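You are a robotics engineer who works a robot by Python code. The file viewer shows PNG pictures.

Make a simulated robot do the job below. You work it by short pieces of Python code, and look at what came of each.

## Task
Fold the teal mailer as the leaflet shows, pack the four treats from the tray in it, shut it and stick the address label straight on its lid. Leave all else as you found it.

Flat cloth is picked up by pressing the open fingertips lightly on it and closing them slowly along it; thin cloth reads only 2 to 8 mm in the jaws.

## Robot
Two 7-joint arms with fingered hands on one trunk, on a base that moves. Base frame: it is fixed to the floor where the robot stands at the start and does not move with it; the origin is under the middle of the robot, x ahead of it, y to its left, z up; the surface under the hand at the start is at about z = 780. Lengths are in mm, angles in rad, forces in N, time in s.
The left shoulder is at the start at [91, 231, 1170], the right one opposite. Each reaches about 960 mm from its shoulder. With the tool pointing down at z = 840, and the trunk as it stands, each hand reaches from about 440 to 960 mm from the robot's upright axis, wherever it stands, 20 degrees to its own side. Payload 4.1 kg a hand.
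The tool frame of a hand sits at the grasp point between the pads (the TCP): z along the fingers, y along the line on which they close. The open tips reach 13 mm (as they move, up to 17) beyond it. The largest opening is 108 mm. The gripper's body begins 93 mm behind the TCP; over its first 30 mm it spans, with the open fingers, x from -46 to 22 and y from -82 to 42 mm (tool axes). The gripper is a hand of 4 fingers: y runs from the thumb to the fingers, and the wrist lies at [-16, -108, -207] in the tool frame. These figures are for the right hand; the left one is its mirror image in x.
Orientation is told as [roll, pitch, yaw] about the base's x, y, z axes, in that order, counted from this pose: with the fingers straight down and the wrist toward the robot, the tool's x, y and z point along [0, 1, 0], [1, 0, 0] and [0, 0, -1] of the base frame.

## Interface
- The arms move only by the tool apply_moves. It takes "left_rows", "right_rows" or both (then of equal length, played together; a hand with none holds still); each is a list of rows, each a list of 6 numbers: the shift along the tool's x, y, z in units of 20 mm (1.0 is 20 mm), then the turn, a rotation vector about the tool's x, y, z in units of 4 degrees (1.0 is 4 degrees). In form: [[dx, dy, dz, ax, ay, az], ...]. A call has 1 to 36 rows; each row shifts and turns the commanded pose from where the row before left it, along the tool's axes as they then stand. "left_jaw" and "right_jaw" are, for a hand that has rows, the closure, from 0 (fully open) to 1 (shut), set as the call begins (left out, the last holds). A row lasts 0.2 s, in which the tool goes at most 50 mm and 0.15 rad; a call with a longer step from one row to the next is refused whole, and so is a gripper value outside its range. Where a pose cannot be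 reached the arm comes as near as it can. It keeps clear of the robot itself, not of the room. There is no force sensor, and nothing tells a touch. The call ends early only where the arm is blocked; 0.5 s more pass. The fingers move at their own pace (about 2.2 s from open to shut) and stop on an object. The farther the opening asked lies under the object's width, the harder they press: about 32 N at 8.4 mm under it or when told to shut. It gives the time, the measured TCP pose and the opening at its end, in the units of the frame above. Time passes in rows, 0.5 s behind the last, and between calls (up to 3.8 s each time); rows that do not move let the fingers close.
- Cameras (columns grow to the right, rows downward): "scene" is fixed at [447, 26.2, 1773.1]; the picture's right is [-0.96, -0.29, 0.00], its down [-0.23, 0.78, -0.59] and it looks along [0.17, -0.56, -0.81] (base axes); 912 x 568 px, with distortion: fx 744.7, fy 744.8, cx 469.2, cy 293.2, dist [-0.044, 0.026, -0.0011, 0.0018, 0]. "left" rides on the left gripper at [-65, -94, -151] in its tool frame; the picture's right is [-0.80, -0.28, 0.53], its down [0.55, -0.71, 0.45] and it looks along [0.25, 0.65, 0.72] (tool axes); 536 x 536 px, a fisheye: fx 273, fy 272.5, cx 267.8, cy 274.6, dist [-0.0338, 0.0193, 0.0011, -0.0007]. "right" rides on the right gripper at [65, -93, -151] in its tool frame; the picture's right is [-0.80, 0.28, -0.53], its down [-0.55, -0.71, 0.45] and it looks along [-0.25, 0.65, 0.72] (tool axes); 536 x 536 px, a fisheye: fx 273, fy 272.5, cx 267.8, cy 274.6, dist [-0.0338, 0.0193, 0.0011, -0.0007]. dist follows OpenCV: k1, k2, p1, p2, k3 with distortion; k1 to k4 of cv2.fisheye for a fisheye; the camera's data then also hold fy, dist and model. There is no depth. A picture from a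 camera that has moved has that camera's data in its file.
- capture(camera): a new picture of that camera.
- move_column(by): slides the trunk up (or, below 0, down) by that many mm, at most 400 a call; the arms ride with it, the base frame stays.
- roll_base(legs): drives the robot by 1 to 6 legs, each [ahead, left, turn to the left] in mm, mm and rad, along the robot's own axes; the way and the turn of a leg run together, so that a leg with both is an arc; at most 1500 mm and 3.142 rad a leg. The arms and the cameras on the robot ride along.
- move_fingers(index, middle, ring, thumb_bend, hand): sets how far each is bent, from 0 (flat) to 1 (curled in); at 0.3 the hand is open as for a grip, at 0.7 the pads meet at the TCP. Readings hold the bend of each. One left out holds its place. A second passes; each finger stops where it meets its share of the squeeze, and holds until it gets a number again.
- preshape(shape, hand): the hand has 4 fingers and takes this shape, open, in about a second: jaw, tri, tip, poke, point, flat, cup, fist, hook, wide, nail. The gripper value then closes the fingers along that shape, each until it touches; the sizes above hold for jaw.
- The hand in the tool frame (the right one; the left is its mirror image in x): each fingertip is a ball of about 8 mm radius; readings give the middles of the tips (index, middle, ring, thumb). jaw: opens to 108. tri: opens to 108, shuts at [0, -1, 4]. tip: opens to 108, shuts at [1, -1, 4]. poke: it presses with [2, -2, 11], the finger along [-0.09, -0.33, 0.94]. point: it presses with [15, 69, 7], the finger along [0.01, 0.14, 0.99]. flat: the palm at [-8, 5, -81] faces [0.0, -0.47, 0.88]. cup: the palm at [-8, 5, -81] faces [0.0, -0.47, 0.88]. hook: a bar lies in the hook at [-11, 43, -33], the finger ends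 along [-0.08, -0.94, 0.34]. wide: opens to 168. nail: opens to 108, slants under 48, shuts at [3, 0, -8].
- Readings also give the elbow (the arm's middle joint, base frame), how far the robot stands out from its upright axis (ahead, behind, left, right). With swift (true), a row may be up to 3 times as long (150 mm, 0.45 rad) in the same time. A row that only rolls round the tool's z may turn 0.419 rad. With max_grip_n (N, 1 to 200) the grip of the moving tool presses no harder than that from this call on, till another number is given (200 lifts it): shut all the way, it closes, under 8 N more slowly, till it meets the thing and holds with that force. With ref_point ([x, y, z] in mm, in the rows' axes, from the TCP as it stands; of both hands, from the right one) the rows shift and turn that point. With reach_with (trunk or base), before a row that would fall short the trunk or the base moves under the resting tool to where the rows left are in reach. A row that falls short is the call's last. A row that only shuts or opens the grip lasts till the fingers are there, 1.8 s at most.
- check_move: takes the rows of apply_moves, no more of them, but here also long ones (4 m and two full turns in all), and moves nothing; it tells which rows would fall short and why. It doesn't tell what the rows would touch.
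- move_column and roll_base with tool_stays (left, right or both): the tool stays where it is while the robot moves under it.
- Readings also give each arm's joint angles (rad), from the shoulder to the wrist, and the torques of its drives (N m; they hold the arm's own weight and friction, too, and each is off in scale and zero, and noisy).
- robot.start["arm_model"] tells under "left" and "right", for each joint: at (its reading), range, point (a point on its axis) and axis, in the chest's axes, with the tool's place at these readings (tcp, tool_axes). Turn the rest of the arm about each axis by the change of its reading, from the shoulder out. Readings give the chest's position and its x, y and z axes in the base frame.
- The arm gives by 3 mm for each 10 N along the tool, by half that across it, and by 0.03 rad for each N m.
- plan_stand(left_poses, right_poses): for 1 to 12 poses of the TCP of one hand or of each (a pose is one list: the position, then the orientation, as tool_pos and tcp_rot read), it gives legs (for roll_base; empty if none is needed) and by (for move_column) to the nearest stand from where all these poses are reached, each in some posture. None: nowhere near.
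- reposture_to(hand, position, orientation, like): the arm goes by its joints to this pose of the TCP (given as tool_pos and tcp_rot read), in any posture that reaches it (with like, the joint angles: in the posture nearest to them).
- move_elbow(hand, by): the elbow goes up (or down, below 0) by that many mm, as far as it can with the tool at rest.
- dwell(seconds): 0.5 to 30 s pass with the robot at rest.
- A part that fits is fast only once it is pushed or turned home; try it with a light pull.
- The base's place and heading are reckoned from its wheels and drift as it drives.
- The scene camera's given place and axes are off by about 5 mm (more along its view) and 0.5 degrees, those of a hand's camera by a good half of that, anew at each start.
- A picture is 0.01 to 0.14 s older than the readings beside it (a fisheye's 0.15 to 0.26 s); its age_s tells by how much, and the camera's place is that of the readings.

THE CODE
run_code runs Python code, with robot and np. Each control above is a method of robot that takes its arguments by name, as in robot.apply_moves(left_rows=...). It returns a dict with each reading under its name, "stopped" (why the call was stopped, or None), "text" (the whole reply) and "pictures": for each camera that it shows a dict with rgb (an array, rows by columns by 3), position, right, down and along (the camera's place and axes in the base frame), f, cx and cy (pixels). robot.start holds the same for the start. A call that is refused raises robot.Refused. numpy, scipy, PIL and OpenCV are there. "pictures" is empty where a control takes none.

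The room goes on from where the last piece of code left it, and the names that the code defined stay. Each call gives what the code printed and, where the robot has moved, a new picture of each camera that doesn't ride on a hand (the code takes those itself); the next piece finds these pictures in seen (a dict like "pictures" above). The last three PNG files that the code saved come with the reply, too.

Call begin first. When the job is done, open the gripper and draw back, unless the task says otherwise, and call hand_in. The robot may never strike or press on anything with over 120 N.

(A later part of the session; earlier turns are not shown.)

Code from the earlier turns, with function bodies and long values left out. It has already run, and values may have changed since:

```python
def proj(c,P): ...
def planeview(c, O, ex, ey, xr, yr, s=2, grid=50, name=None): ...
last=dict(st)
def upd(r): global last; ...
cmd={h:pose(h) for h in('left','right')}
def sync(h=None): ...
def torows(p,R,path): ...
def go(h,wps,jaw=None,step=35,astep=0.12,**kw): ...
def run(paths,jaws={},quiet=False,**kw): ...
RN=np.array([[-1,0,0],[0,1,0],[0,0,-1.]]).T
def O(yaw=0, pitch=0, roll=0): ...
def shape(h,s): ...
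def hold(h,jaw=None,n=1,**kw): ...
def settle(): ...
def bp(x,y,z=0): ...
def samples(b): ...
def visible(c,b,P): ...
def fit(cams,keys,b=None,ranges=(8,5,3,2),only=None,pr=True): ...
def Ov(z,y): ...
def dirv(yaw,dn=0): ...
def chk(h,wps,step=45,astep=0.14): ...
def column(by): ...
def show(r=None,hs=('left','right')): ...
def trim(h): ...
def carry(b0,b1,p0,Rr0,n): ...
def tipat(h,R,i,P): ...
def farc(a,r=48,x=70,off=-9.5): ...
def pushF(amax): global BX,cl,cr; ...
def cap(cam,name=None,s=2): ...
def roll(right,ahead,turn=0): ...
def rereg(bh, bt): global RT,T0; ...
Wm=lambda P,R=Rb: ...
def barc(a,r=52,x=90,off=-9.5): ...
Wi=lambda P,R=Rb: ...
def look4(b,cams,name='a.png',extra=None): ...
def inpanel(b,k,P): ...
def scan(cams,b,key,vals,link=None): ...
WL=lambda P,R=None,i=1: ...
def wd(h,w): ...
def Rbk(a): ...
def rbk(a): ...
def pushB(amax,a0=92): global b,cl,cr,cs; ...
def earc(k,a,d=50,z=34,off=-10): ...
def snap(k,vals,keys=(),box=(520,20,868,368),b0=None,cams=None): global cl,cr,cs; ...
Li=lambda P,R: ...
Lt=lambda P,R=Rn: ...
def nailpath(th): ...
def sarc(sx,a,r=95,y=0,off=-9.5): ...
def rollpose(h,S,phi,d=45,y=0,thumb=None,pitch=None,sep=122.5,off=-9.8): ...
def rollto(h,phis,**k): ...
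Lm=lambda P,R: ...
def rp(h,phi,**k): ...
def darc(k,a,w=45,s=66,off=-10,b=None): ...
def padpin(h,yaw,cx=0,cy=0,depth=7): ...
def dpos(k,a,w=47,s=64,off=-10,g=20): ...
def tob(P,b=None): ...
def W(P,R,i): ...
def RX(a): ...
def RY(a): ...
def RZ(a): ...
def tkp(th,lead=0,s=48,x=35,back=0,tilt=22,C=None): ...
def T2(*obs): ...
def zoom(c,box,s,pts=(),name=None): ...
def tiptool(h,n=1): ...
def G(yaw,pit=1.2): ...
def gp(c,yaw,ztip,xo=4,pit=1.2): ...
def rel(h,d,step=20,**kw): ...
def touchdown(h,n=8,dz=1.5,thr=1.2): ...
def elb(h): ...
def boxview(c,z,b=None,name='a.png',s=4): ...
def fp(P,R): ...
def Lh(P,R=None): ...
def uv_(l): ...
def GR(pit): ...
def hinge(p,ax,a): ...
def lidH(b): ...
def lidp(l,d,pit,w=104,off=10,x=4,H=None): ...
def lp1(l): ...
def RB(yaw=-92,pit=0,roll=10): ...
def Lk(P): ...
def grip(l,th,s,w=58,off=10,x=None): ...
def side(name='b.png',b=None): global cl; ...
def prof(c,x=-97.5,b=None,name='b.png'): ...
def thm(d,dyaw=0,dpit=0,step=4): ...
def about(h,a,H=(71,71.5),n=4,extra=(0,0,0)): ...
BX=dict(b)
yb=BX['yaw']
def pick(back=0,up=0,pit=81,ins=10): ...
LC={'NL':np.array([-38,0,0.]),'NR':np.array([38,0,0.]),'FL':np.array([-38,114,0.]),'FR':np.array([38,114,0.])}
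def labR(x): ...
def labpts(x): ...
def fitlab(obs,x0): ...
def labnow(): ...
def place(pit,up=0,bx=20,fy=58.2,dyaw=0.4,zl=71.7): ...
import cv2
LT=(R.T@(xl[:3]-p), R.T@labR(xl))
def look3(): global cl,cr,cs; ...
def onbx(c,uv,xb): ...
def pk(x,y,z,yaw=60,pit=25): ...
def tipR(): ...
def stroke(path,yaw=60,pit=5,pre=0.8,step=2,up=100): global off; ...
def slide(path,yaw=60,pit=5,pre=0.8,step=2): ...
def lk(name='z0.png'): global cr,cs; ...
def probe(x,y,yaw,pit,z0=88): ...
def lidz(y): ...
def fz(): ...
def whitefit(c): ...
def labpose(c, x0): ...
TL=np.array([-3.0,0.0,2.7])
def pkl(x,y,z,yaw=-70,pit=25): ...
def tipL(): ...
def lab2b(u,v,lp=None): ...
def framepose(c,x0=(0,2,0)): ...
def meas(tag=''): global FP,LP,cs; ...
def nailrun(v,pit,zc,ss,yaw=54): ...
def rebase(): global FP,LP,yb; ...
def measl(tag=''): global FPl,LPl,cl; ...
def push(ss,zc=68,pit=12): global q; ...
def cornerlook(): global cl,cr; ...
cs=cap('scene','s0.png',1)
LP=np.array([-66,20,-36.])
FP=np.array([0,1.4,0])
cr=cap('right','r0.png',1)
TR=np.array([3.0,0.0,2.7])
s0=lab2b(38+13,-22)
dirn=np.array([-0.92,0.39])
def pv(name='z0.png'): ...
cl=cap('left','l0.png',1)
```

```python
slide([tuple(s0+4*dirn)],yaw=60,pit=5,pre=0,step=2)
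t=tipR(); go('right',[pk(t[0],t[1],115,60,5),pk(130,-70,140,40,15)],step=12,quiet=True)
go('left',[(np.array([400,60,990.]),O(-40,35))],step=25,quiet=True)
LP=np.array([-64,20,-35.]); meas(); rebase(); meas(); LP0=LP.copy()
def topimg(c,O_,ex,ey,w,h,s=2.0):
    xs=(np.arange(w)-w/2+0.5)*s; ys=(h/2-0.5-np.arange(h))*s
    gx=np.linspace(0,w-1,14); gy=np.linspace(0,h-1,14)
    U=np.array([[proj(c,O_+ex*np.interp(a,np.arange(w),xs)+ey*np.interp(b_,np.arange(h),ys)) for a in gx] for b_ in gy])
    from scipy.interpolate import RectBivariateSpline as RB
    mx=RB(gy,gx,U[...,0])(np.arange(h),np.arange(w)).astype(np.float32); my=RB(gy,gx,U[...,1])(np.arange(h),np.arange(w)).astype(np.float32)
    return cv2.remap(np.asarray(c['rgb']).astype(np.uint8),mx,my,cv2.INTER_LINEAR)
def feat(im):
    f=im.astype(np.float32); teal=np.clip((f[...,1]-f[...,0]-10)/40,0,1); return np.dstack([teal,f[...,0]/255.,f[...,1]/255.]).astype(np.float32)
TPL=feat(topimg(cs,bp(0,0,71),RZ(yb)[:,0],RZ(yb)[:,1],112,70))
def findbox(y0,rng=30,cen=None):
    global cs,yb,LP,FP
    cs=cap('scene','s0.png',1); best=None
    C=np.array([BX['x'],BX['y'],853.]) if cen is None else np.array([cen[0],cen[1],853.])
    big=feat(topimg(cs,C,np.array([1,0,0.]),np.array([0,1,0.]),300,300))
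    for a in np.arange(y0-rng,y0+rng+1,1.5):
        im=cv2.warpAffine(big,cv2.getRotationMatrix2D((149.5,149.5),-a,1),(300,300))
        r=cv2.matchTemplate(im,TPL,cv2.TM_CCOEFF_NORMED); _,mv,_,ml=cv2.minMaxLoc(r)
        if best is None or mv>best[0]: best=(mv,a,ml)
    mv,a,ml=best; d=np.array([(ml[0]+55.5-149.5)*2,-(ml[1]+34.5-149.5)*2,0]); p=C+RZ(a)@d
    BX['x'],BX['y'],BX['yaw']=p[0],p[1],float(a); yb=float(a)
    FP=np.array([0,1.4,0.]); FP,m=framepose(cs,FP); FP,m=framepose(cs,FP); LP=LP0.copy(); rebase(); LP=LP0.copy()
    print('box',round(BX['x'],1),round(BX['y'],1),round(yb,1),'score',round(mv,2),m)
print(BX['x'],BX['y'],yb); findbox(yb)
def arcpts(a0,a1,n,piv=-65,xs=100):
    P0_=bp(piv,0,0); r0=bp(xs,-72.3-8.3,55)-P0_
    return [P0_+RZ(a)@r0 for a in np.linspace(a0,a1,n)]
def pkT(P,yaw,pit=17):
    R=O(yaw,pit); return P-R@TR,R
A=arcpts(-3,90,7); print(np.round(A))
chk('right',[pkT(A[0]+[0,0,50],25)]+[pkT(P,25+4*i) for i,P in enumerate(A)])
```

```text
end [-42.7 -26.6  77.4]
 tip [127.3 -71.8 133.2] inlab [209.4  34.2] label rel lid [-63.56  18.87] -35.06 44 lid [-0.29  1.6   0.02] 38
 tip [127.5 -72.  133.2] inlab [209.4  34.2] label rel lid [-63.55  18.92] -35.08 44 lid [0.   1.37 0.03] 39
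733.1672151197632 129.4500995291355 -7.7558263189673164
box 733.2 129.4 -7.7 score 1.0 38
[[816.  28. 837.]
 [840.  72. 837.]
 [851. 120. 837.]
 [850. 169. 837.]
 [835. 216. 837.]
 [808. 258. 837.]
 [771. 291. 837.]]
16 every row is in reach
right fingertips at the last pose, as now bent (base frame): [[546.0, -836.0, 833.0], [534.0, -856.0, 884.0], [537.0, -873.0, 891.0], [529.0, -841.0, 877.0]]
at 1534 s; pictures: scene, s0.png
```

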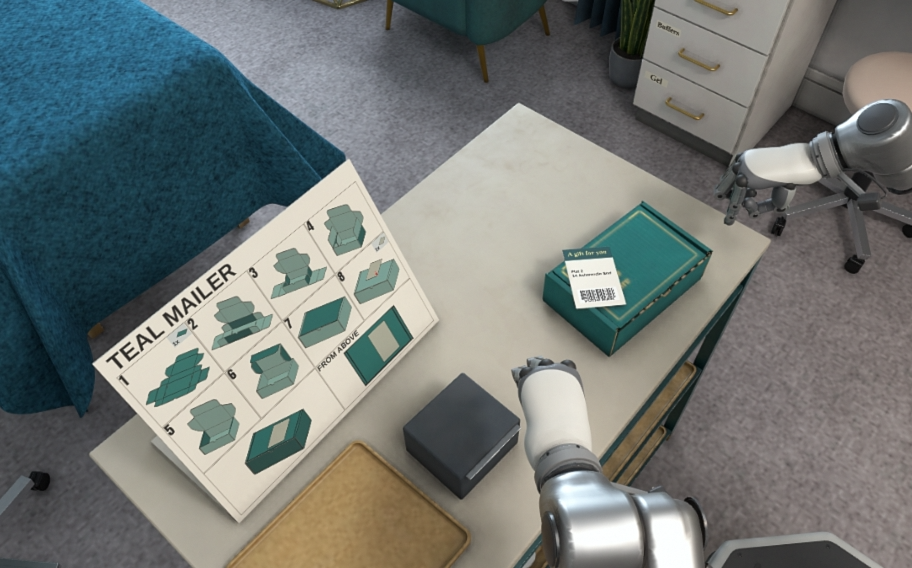

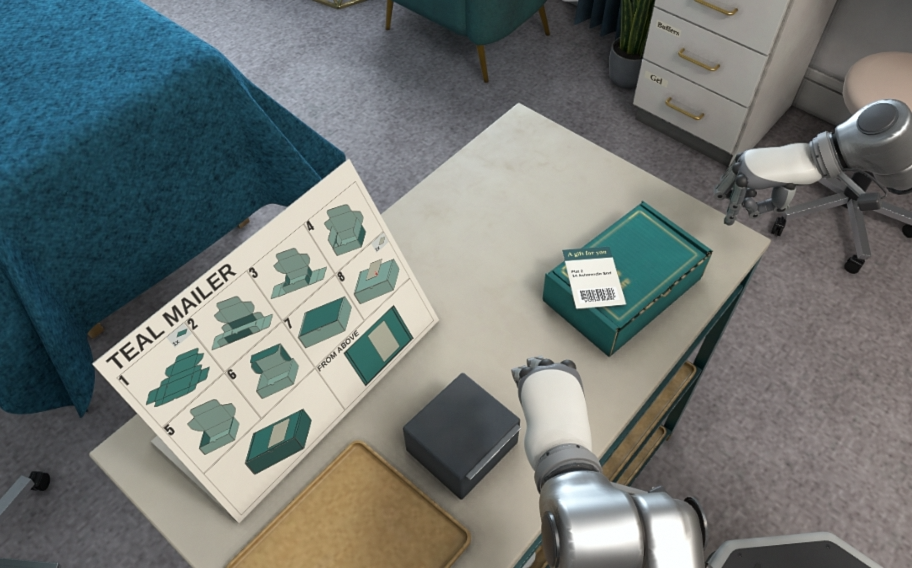

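```python
A=arcpts(-4,45,6,xs=92)
go('right',[pkT(A[0]+[0,0,55],15),pkT(A[0],15)],step=12,quiet=True)
go('right',[pkT(P,15+5*i) for i,P in enumerate(A)],step=7)
findbox(yb+45,25,cen=(700,170)); print(tipR().round(1))
```

```text
right: pos [844.4 169.  836.3] err [-0.9 -1.4 -3.2] [ 0.3 -0.4  0.2] w 0.1 q [ 0.75  1.01 -1.38  1.44 -0.45  0.01  1.66]
box 725.2 206.0 24.7 score 0.93 41
[ 89.9 -83.4  51.7]
at 1543 s; pictures: scene, s0.png
```

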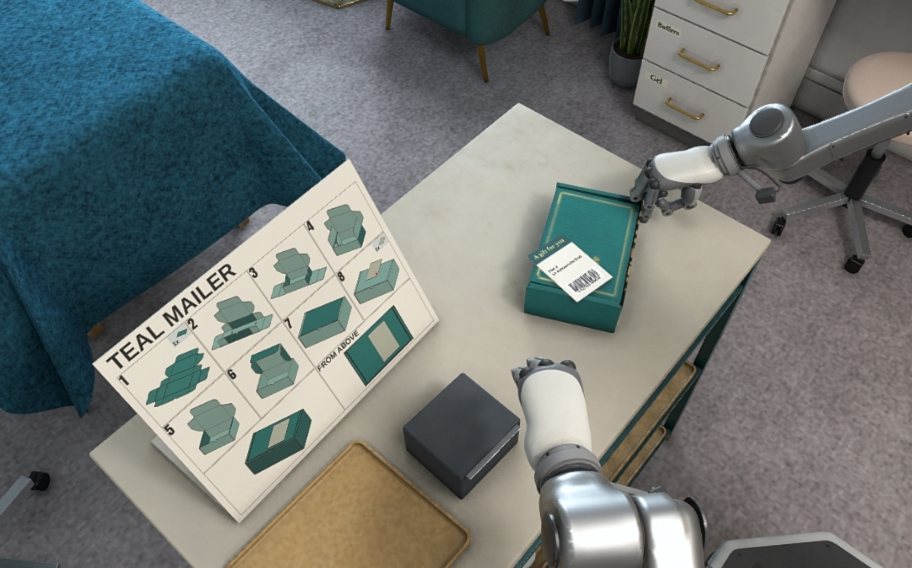

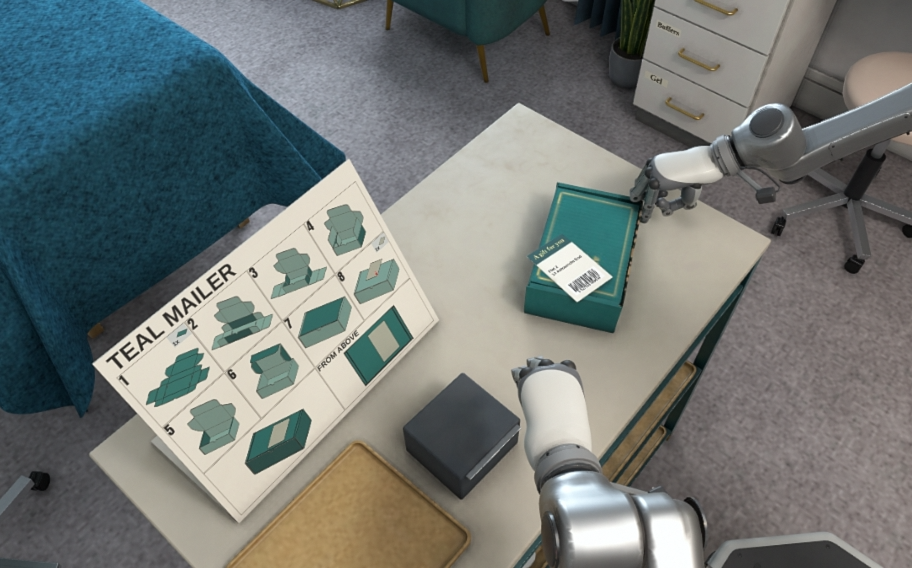

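```python
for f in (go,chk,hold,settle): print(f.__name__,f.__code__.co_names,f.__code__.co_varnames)
def pkTL(P,yaw,pit=17):
    R=O(yaw,pit); return P-R@TL,R
def couple(r_r,r_l,a0,a1,n,dC=(0,0)):
    C=bp(0,0,55); out=[]
    for a in np.linspace(a0,a1,n):
        f=max(0,a/a1); Cc=C+f*np.array([dC[0],dC[1],0])
        out.append((Cc+RZ(yb+a)@np.r_[r_r,0],Cc+RZ(yb+a)@np.r_[r_l,0]))
    return out
K=couple((92,-81),(-98,81),0,70,11,dC=(-20,-30))
sl=bp(-98,81+14,55)
chk('left',[pkTL(sl+[0,0,70],-40),pkTL(sl,-40)]+[pkTL(k[1],-40) for k in K])
chk('right',[pkT(k[0],40) for k in K]); print(np.round(K[0]),np.round(K[-1]))
```

```text
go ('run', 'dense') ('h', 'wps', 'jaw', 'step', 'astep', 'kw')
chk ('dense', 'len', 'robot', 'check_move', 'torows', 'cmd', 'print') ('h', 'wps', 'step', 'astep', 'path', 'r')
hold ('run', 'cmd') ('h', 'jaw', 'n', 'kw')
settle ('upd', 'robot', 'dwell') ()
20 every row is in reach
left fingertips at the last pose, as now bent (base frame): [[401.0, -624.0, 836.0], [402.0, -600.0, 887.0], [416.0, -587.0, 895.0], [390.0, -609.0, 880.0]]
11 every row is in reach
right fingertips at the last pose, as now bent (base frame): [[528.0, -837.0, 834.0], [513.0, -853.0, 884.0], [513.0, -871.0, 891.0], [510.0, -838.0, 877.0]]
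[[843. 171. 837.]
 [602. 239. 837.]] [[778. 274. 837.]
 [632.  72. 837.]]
at 1543 s; pictures: scene
```

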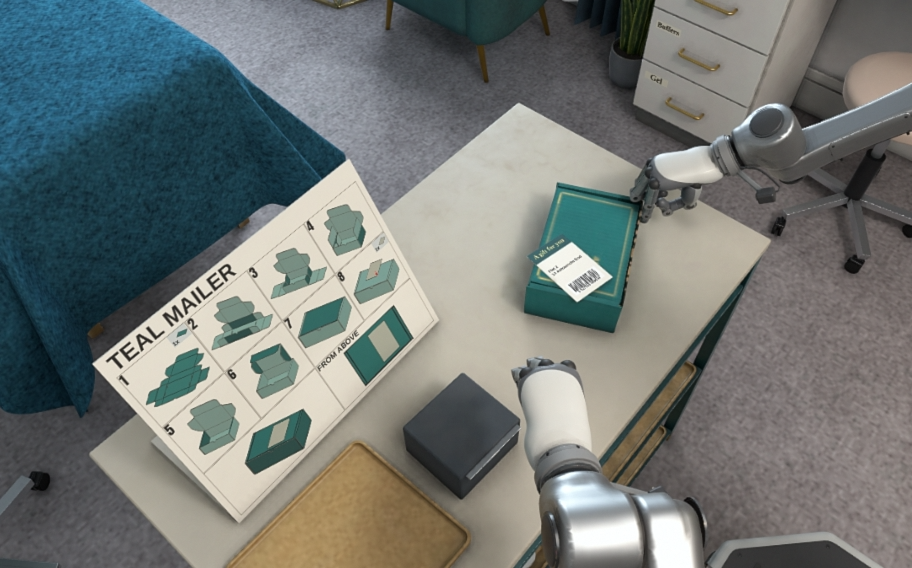

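```python
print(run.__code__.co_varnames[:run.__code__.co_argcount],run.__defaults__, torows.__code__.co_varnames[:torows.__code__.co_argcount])
from scipy.spatial.transform import Rotation as Rot_
def rows_of(h,path):
    p,R=cmd[h]; out=[]
    for q_,S in path:
        out.append(list(R.T@(q_-p)/20)+list(np.degrees(Rot_.from_matrix(R.T@S).as_rotvec())/4)); p,R=q_,S
    return out
def go2(pl,pr_):
    r=robot.apply_moves(left_rows=rows_of('left',pl),right_rows=rows_of('right',pr_)); upd(r)
    if r['stopped']: print(r['stopped']); sync('left'); sync('right')
    else: cmd['left']=pl[-1]; cmd['right']=pr_[-1]
print(np.round(rows_of('right',[pkT(K[1][0],40)]),3), np.round(torows(cmd['right'],[pkT(K[1][0],40)]),3))
go('left',[pkTL(sl+[0,0,70],-40),pkTL(sl,-40)],step=15,quiet=True)
K=couple((92,-81),(-98,81),0,70,24,dC=(-20,-30))
go('left',[pkTL(K[0][1],-40)],step=4,quiet=True); go('right',[pkT(K[0][0],40)],step=4,quiet=True)
go2([pkTL(k[1],-40) for k in K[1:]],[pkT(k[0],40) for k in K[1:]])
show(); findbox(yb+70,20,cen=(705,180)); print(tipR().round(1),tipL().round(1))
```

```text
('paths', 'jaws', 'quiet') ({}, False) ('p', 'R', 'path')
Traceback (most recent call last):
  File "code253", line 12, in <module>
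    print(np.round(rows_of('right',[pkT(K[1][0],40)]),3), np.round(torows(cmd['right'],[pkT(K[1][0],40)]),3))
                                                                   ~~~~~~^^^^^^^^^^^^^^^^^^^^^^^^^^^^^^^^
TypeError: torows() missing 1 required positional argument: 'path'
at 1543 s; pictures: none, as the robot has not moved
```

```python
print(np.round(rows_of('right',[pkT(K[1][0],40)]),3), np.round(torows(*cmd['right'],[pkT(K[1][0],40)]),3))
go('left',[pkTL(sl+[0,0,70],-40),pkTL(sl,-40)],step=15,quiet=True)
K=couple((92,-81),(-98,81),0,70,24,dC=(-20,-30))
go('left',[pkTL(K[0][1],-40)],step=4,quiet=True); go('right',[pkT(K[0][0],40)],step=4,quiet=True)
run({'left':[pkTL(k[1],-40) for k in K[1:]],'right':[pkT(k[0],40) for k in K[1:]]})
findbox(yb+70,20,cen=(705,180)); print(tipR().round(1),tipL().round(1))
```

```text
[[-0.483  0.439  0.134  0.     0.     0.   ]] [[-0.483  0.439  0.134  0.     0.     0.   ]]
left: pos [629.1  72.5 840.1] err [-0.5 -0.6  0.6] [-0.1 -0.2  0.1] w 0.0 q [ 0.26  0.26 -0.76  1.85  0.16 -0.91  0.26]
right: pos [779.4 273.4 836.7] err [-1.8 -2.2 -2.8] [ 0.2 -0.3 -0. ] w 0.1 q [ 0.95  0.74 -1.49  1.06 -0.33  0.12  1.67]
box 702.5 186.4 96.7 score 0.85 38
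[ 76.5 -83.7  52.2] [-106.2   83.5   55.6]
at 1556 s; pictures: scene, s0.png
```

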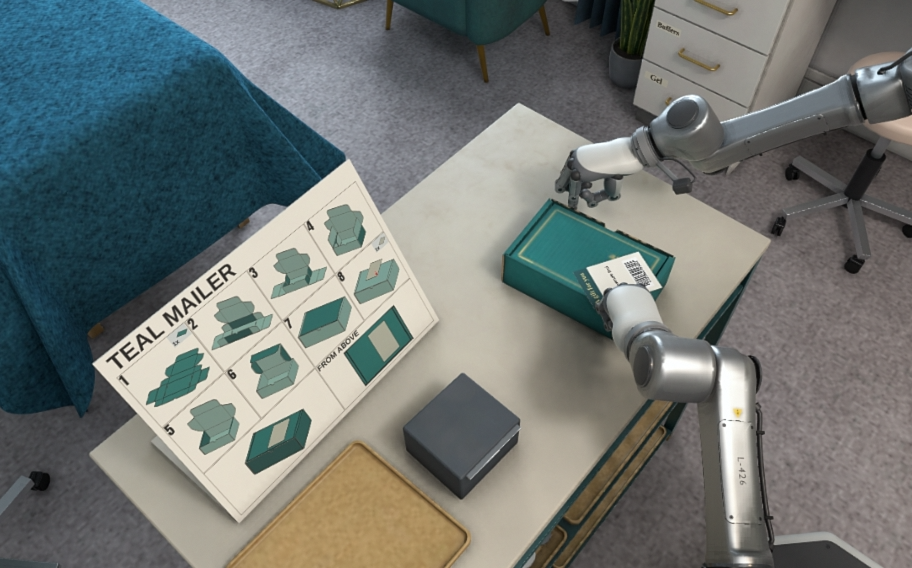

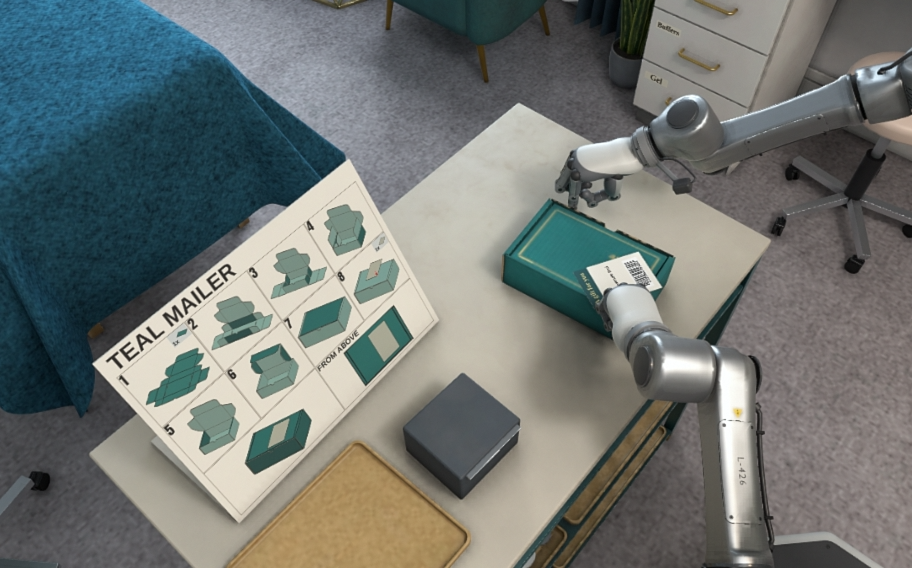

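```python
a=tipL(); c=tipR()
go('left',[pkTL(bp(a[0],a[1]+12,55),-40),pkTL(bp(a[0],a[1]+12,125),-40)],step=12,quiet=True)
go('right',[pkT(bp(c[0],c[1]-12,55),40),pkT(bp(c[0],c[1]-12,125),40),pkT(bp(-138,-100,125),25),pkT(bp(-138,-47,120),25),pkT(bp(-138,-47,55),25)],step=20,quiet=True)
wl=[pkTL(bp(138,47,125),-25),pkTL(bp(138,47,55),-25)]
K=couple((-124.5,-47),(124.5,47),0,45,18,dC=(-5,-12))
r=chk('left',wl+[pkTL(k[1],-25) for k in K])
if 'every row' in r['text']:
    go('left',wl,step=20,quiet=True)
    go('left',[pkTL(K[0][1],-25)],step=4,quiet=True); go('right',[pkT(K[0][0],25)],step=4,quiet=True)
    run({'left':[pkTL(k[1],-25) for k in K[1:]],'right':[pkT(k[0],25) for k in K[1:]]})
    findbox(yb+45,20); print(tipR().round(1),tipL().round(1))
```

```text
26 every row is in reach
left fingertips at the last pose, as now bent (base frame): [[557.0, -623.0, 837.0], [552.0, -600.0, 887.0], [562.0, -584.0, 895.0], [542.0, -611.0, 881.0]]
left: pos [566.9 213.2 839.9] err [-0.7 -2.   0.4] [ 0.1  0.2 -0.2] w 0.0 q [ 0.52  0.31 -0.75  1.48  0.13 -0.77  0.56]
right: pos [826.3 132.4 835.4] err [-1.  -2.2 -4.1] [ 0.  -0.3  0.1] w 0.1 q [ 0.97  1.05 -1.8   1.68 -0.57 -0.48  2.13]
box 697.1 175.5 141.2 score 0.69 28
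[-125.7  -45.1   50.9] [122.4  50.8  55.4]
at 1572 s; pictures: scene, s0.png
```

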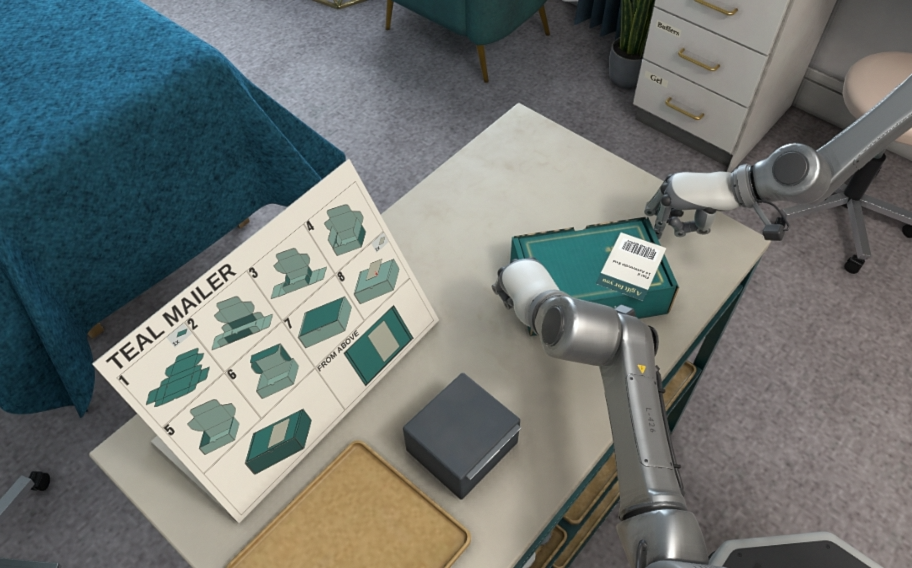

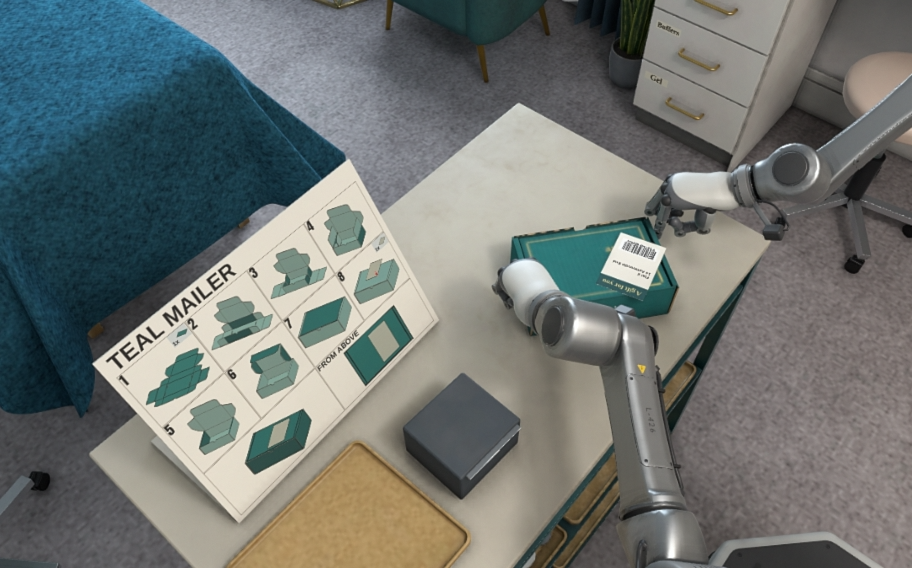

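```python
K=couple((-125.5,-45),(123.5,50),0,40,18,dC=(-30,-20))
run({'left':[pkTL(k[1],-25) for k in K[1:]],'right':[pkT(k[0],25) for k in K[1:]]})
findbox(yb+40,20,cen=(667,155)); a=tipL(); c=tipR(); print(a.round(1),c.round(1))
go('left',[pkTL(bp(a[0]+14,a[1],55),-25),pkTL(bp(a[0]+14,a[1],130),-25),(np.array([500,10,960.]),O(-25,40))],step=15,quiet=True)
go('right',[pkT(bp(c[0]-14,c[1],55),25),pkT(bp(c[0]-14,c[1],130),25),pkT(np.array([800,110,930.]),55,20)],step=15,quiet=True)
findbox(yb,5); meas(); v=pv()
cr=cap('right','r0.png',1.8)
```

```text
left: pos [540.7 102.1 840.1] err [-0.9 -1.4  0.6] [ 0.1  0.1 -0.2] w 0.0 q [ 0.26  0.41 -0.77  1.85 -0.   -0.89  0.59]
right: pos [793.  200.9 837.8] err [-1.7 -2.8 -1.7] [ 0.  -0.3  0.1] w 0.1 q [ 1.04  0.9  -1.8   1.47 -0.47 -0.39  2.12]
box 661.0 161.1 181.1 score 0.74 23
[118.4  57.2  55.6] [-129.7  -36.7   53.3]
box 659.0 161.1 181.4 score 0.93 25
 tip [-137.1   55.6  145.1] inlab [-79.7 -19.8] label rel lid [-62.89  19.02] -39.34 44 lid [ 0.   1.4 -0. ] 25
at 1583 s; pictures: scene, s0.png, z0.png, r0.png
```

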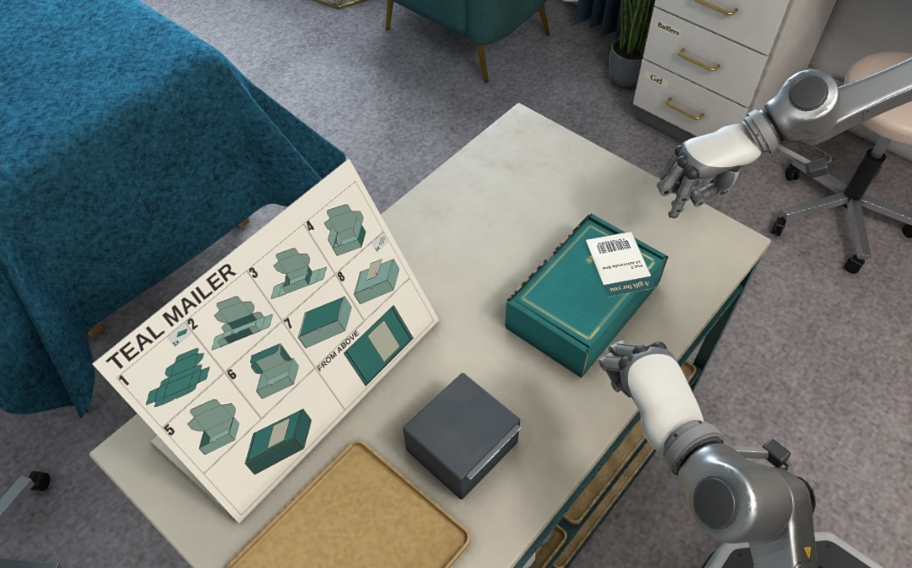

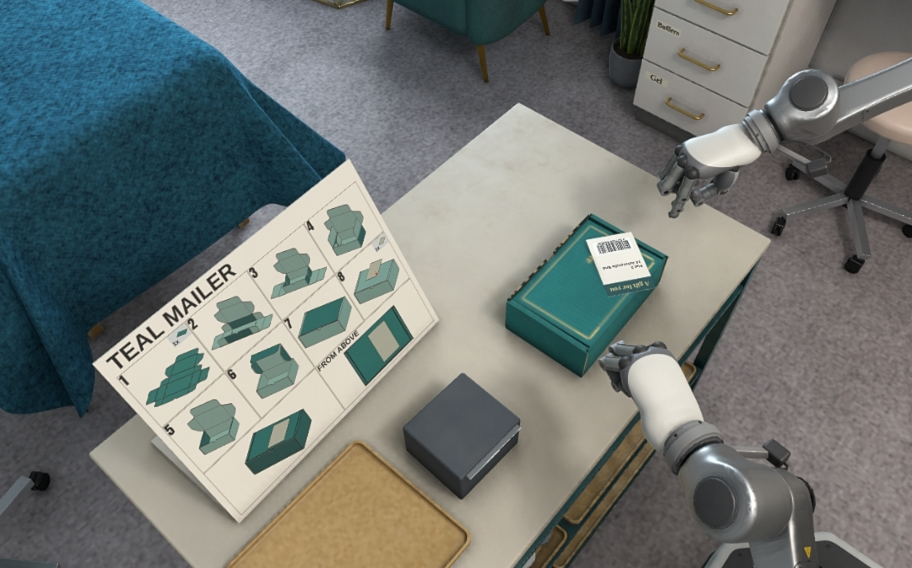

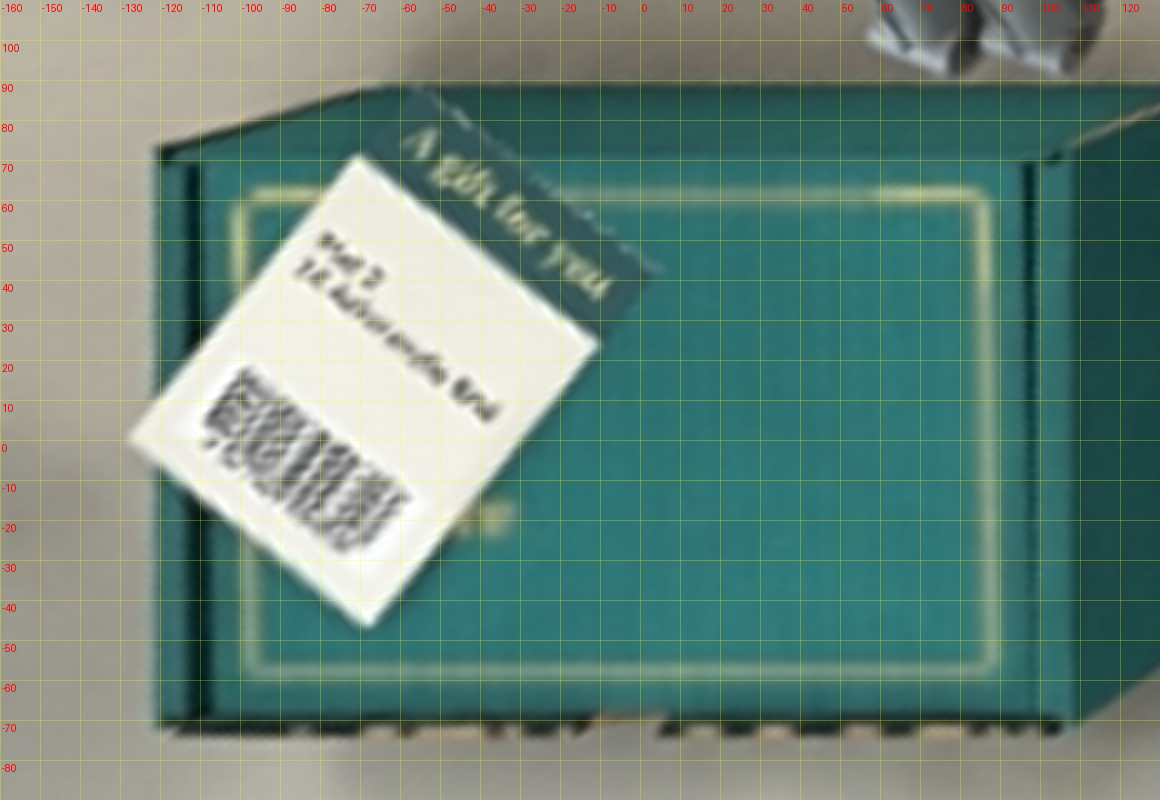

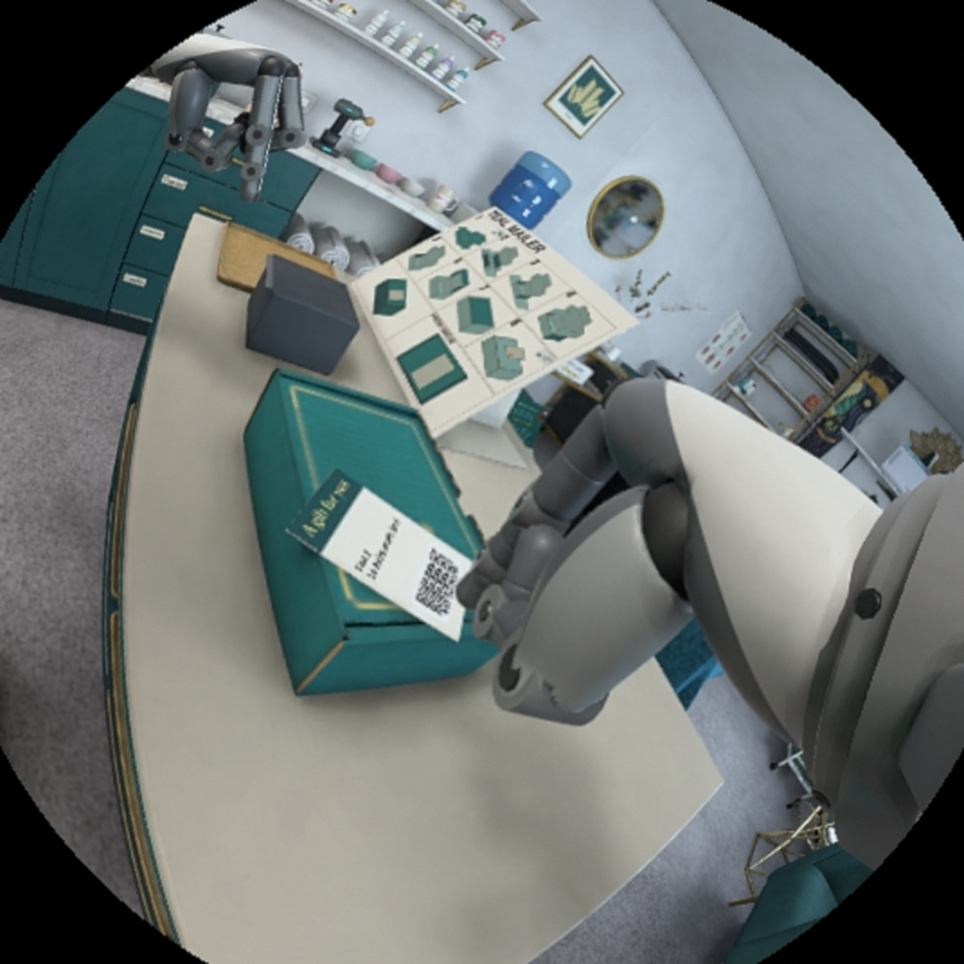

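```python
FP=np.array([-6.3,1.4,0]); LP=np.array([-63,20,-39.3]); meas(); meas(); rebase(); meas()
print(BX['x'],BX['y'],yb)
shape('left','tip')
for j in (0.68,0.9,1.0):
    hold('left',j,4,max_grip_n=8); settle(); print(j,last['left_grip_width'],tiptool('left')[[0,1,3]].round(1).tolist())
hold('left',0.7,4); settle()
P=bp(*lab2b(-38,57),73); print(P, tob(P,BX))
u=proj(cr,P).round().astype(int); zoom(cr,(u[0]-40,u[1]-40,u[0]+40,u[1]+40),12,[P],'z1.png')
u=proj(cs,P).round().astype(int); zoom(cs,(u[0]-30,u[1]-30,u[0]+30,u[1]+30),15,[P],'z0.png')
```

```text
tip [-137.1   55.6  145.1] inlab [-79.7 -19.8] label rel lid [-56.25  19.01] -39.37 44 lid [-6.63  1.43  0.03] 39
 tip [-137.1   55.6  145.1] inlab [-79.7 -19.8] label rel lid [-56.25  19.06] -39.39 44 lid [-6.62  1.39  0.04] 38
 tip [-130.4   55.7  145.1] inlab [-79.7 -19.8] label rel lid [-56.25  19.02] -39.37 44 lid [ 0.    1.43 -0.01] 39
665.6358699204743 161.28865512462556 181.4817022994522
0.68 35.4 [[0.0, 24.6, 4.4], [8.8, -4.0, -50.7], [2.2, -24.5, 2.5]]
0.9 11.3 [[-0.4, 13.3, 3.8], [8.8, -4.0, -50.7], [0.1, -14.1, 2.6]]
1.0 0.0 [[-1.8, 3.5, 4.4], [8.8, -4.4, -57.9], [-2.2, -7.2, 3.8]]
[717.37525179  73.97311924 854.94525807] [-49.46430292  88.624202    73.        ]
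at 1595 s; pictures: scene, s0.png, z1.png, z0.png
```

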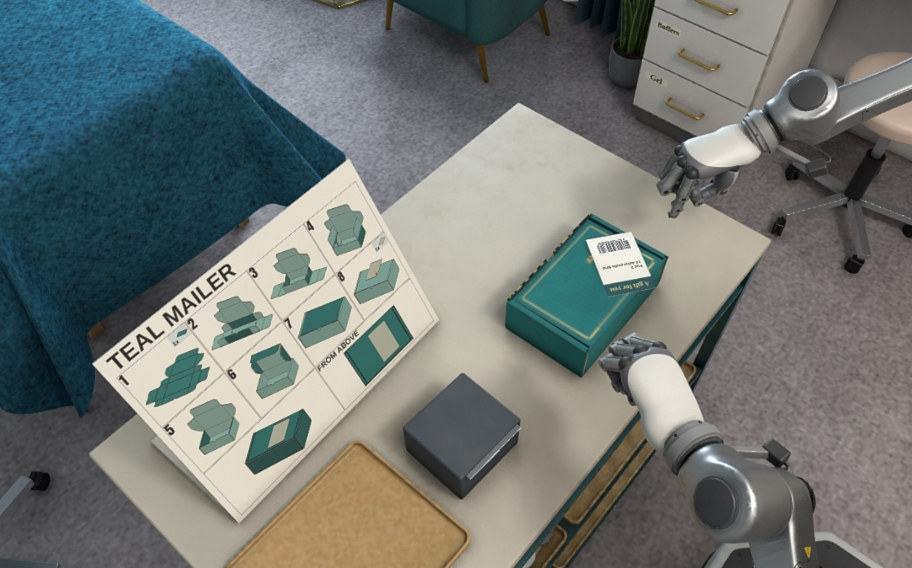

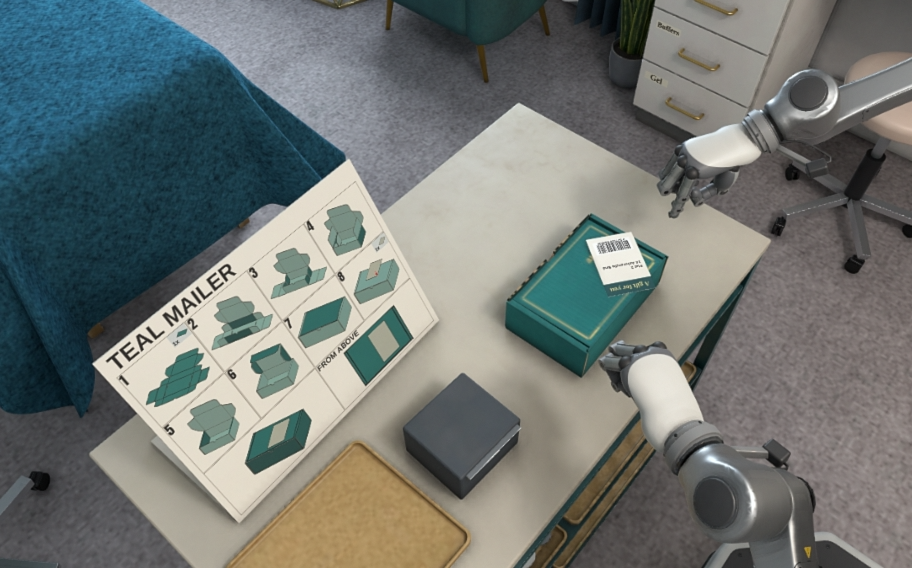

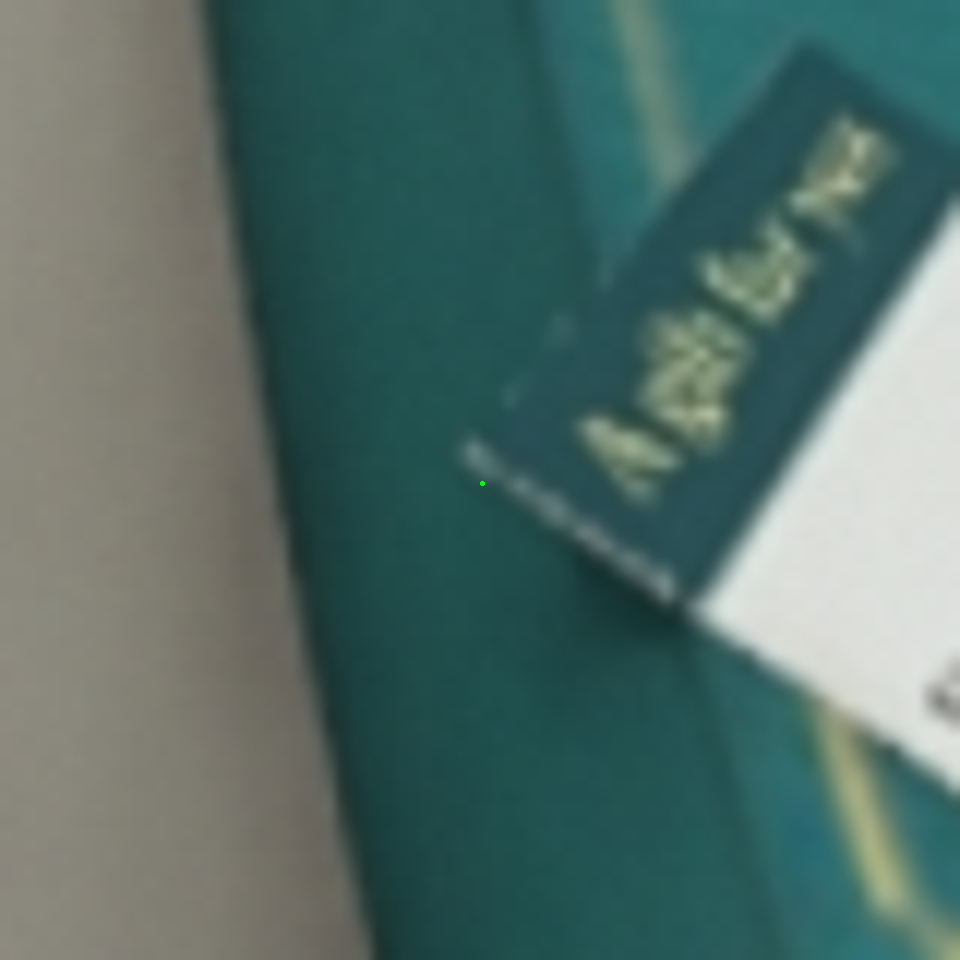

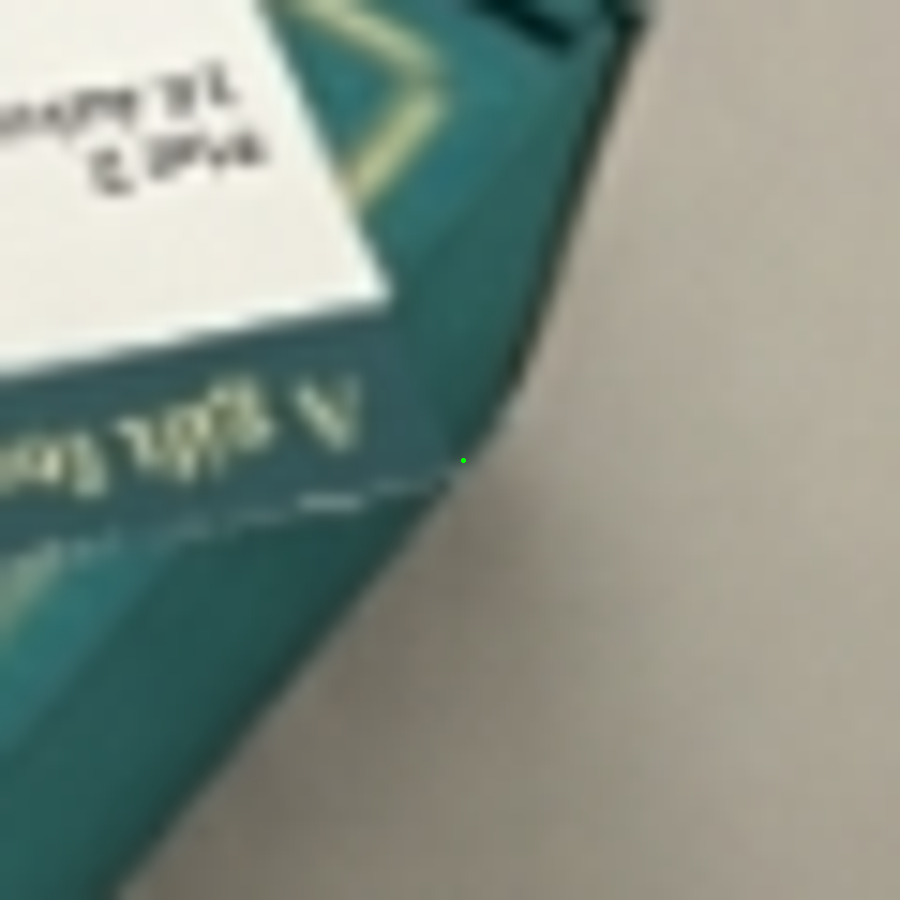

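```python
import inspect
show()
print(BX,yb,LP,FP,LC,LT)
```

```text
left: pos [499.    9.6 959.9] err [-1.  -0.4 -0.1] [0.1 0.2 0.1] w 30.6 q [-0.1   0.48 -0.65  2.27 -0.29 -0.63  0.6 ]
right: pos [799.9 111.2 929.5] err [-2.6 -0.7 -3. ] [ 0.2 -0.2 -0.2] w 0.1 q [ 0.83  1.17 -1.37  1.69 -0.66  0.16  1.82]
{'x': np.float64(665.6358699204743), 'y': np.float64(161.28865512462556), 'z': 781.9452580663716, 'yaw': np.float64(181.4817022994522), 'pit': 0, 'rol': 0, 'F': 89, 'B': 90, 'LID': 91.97675646683187, 'TK': 90, 'FL': 90, 'FR': 90, 'BL': 90, 'BR': 90, 'SL': 90, 'SR': 89.84472665665724, 'TL': 90, 'TR': 90, 'IL': 90, 'IR': 90, 'DL': 92, 'DR': 93} 181.4817022994522 [-56.24966378  20.45559575 -39.37444602] [ 0.00005393  1.43010987 -0.00905084] {'NL': array([-38.,   0.,   0.]), 'NR': array([38.,  0.,  0.]), 'FL': array([-38., 114.,   0.]), 'FR': array([ 38., 114.,   0.])} (array([  2.73840008,  -0.47911296, -10.78833135]), array([[-0.99999897, -0.00022512, -0.00141937],
       [-0.00138968, -0.1001748 ,  0.99496888],
       [-0.00036618,  0.99496983,  0.10017439]]))
at 1595 s; pictures: none, as the robot has not moved
```

```python
cs=cap('scene','s0.png',1.5); cl=cap('left','l.png',2); cr=cap('right','r.png',2)
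print(cs['position'],cl['position'],cr['position'])
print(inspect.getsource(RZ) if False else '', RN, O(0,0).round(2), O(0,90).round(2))
```

```text
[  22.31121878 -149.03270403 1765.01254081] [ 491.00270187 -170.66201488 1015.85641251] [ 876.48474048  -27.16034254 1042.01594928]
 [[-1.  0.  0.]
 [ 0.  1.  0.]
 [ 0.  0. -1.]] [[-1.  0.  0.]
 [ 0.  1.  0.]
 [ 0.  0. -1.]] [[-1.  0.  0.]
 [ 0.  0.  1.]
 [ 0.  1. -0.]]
at 1595 s; pictures: s0.png, l.png, r.png
```

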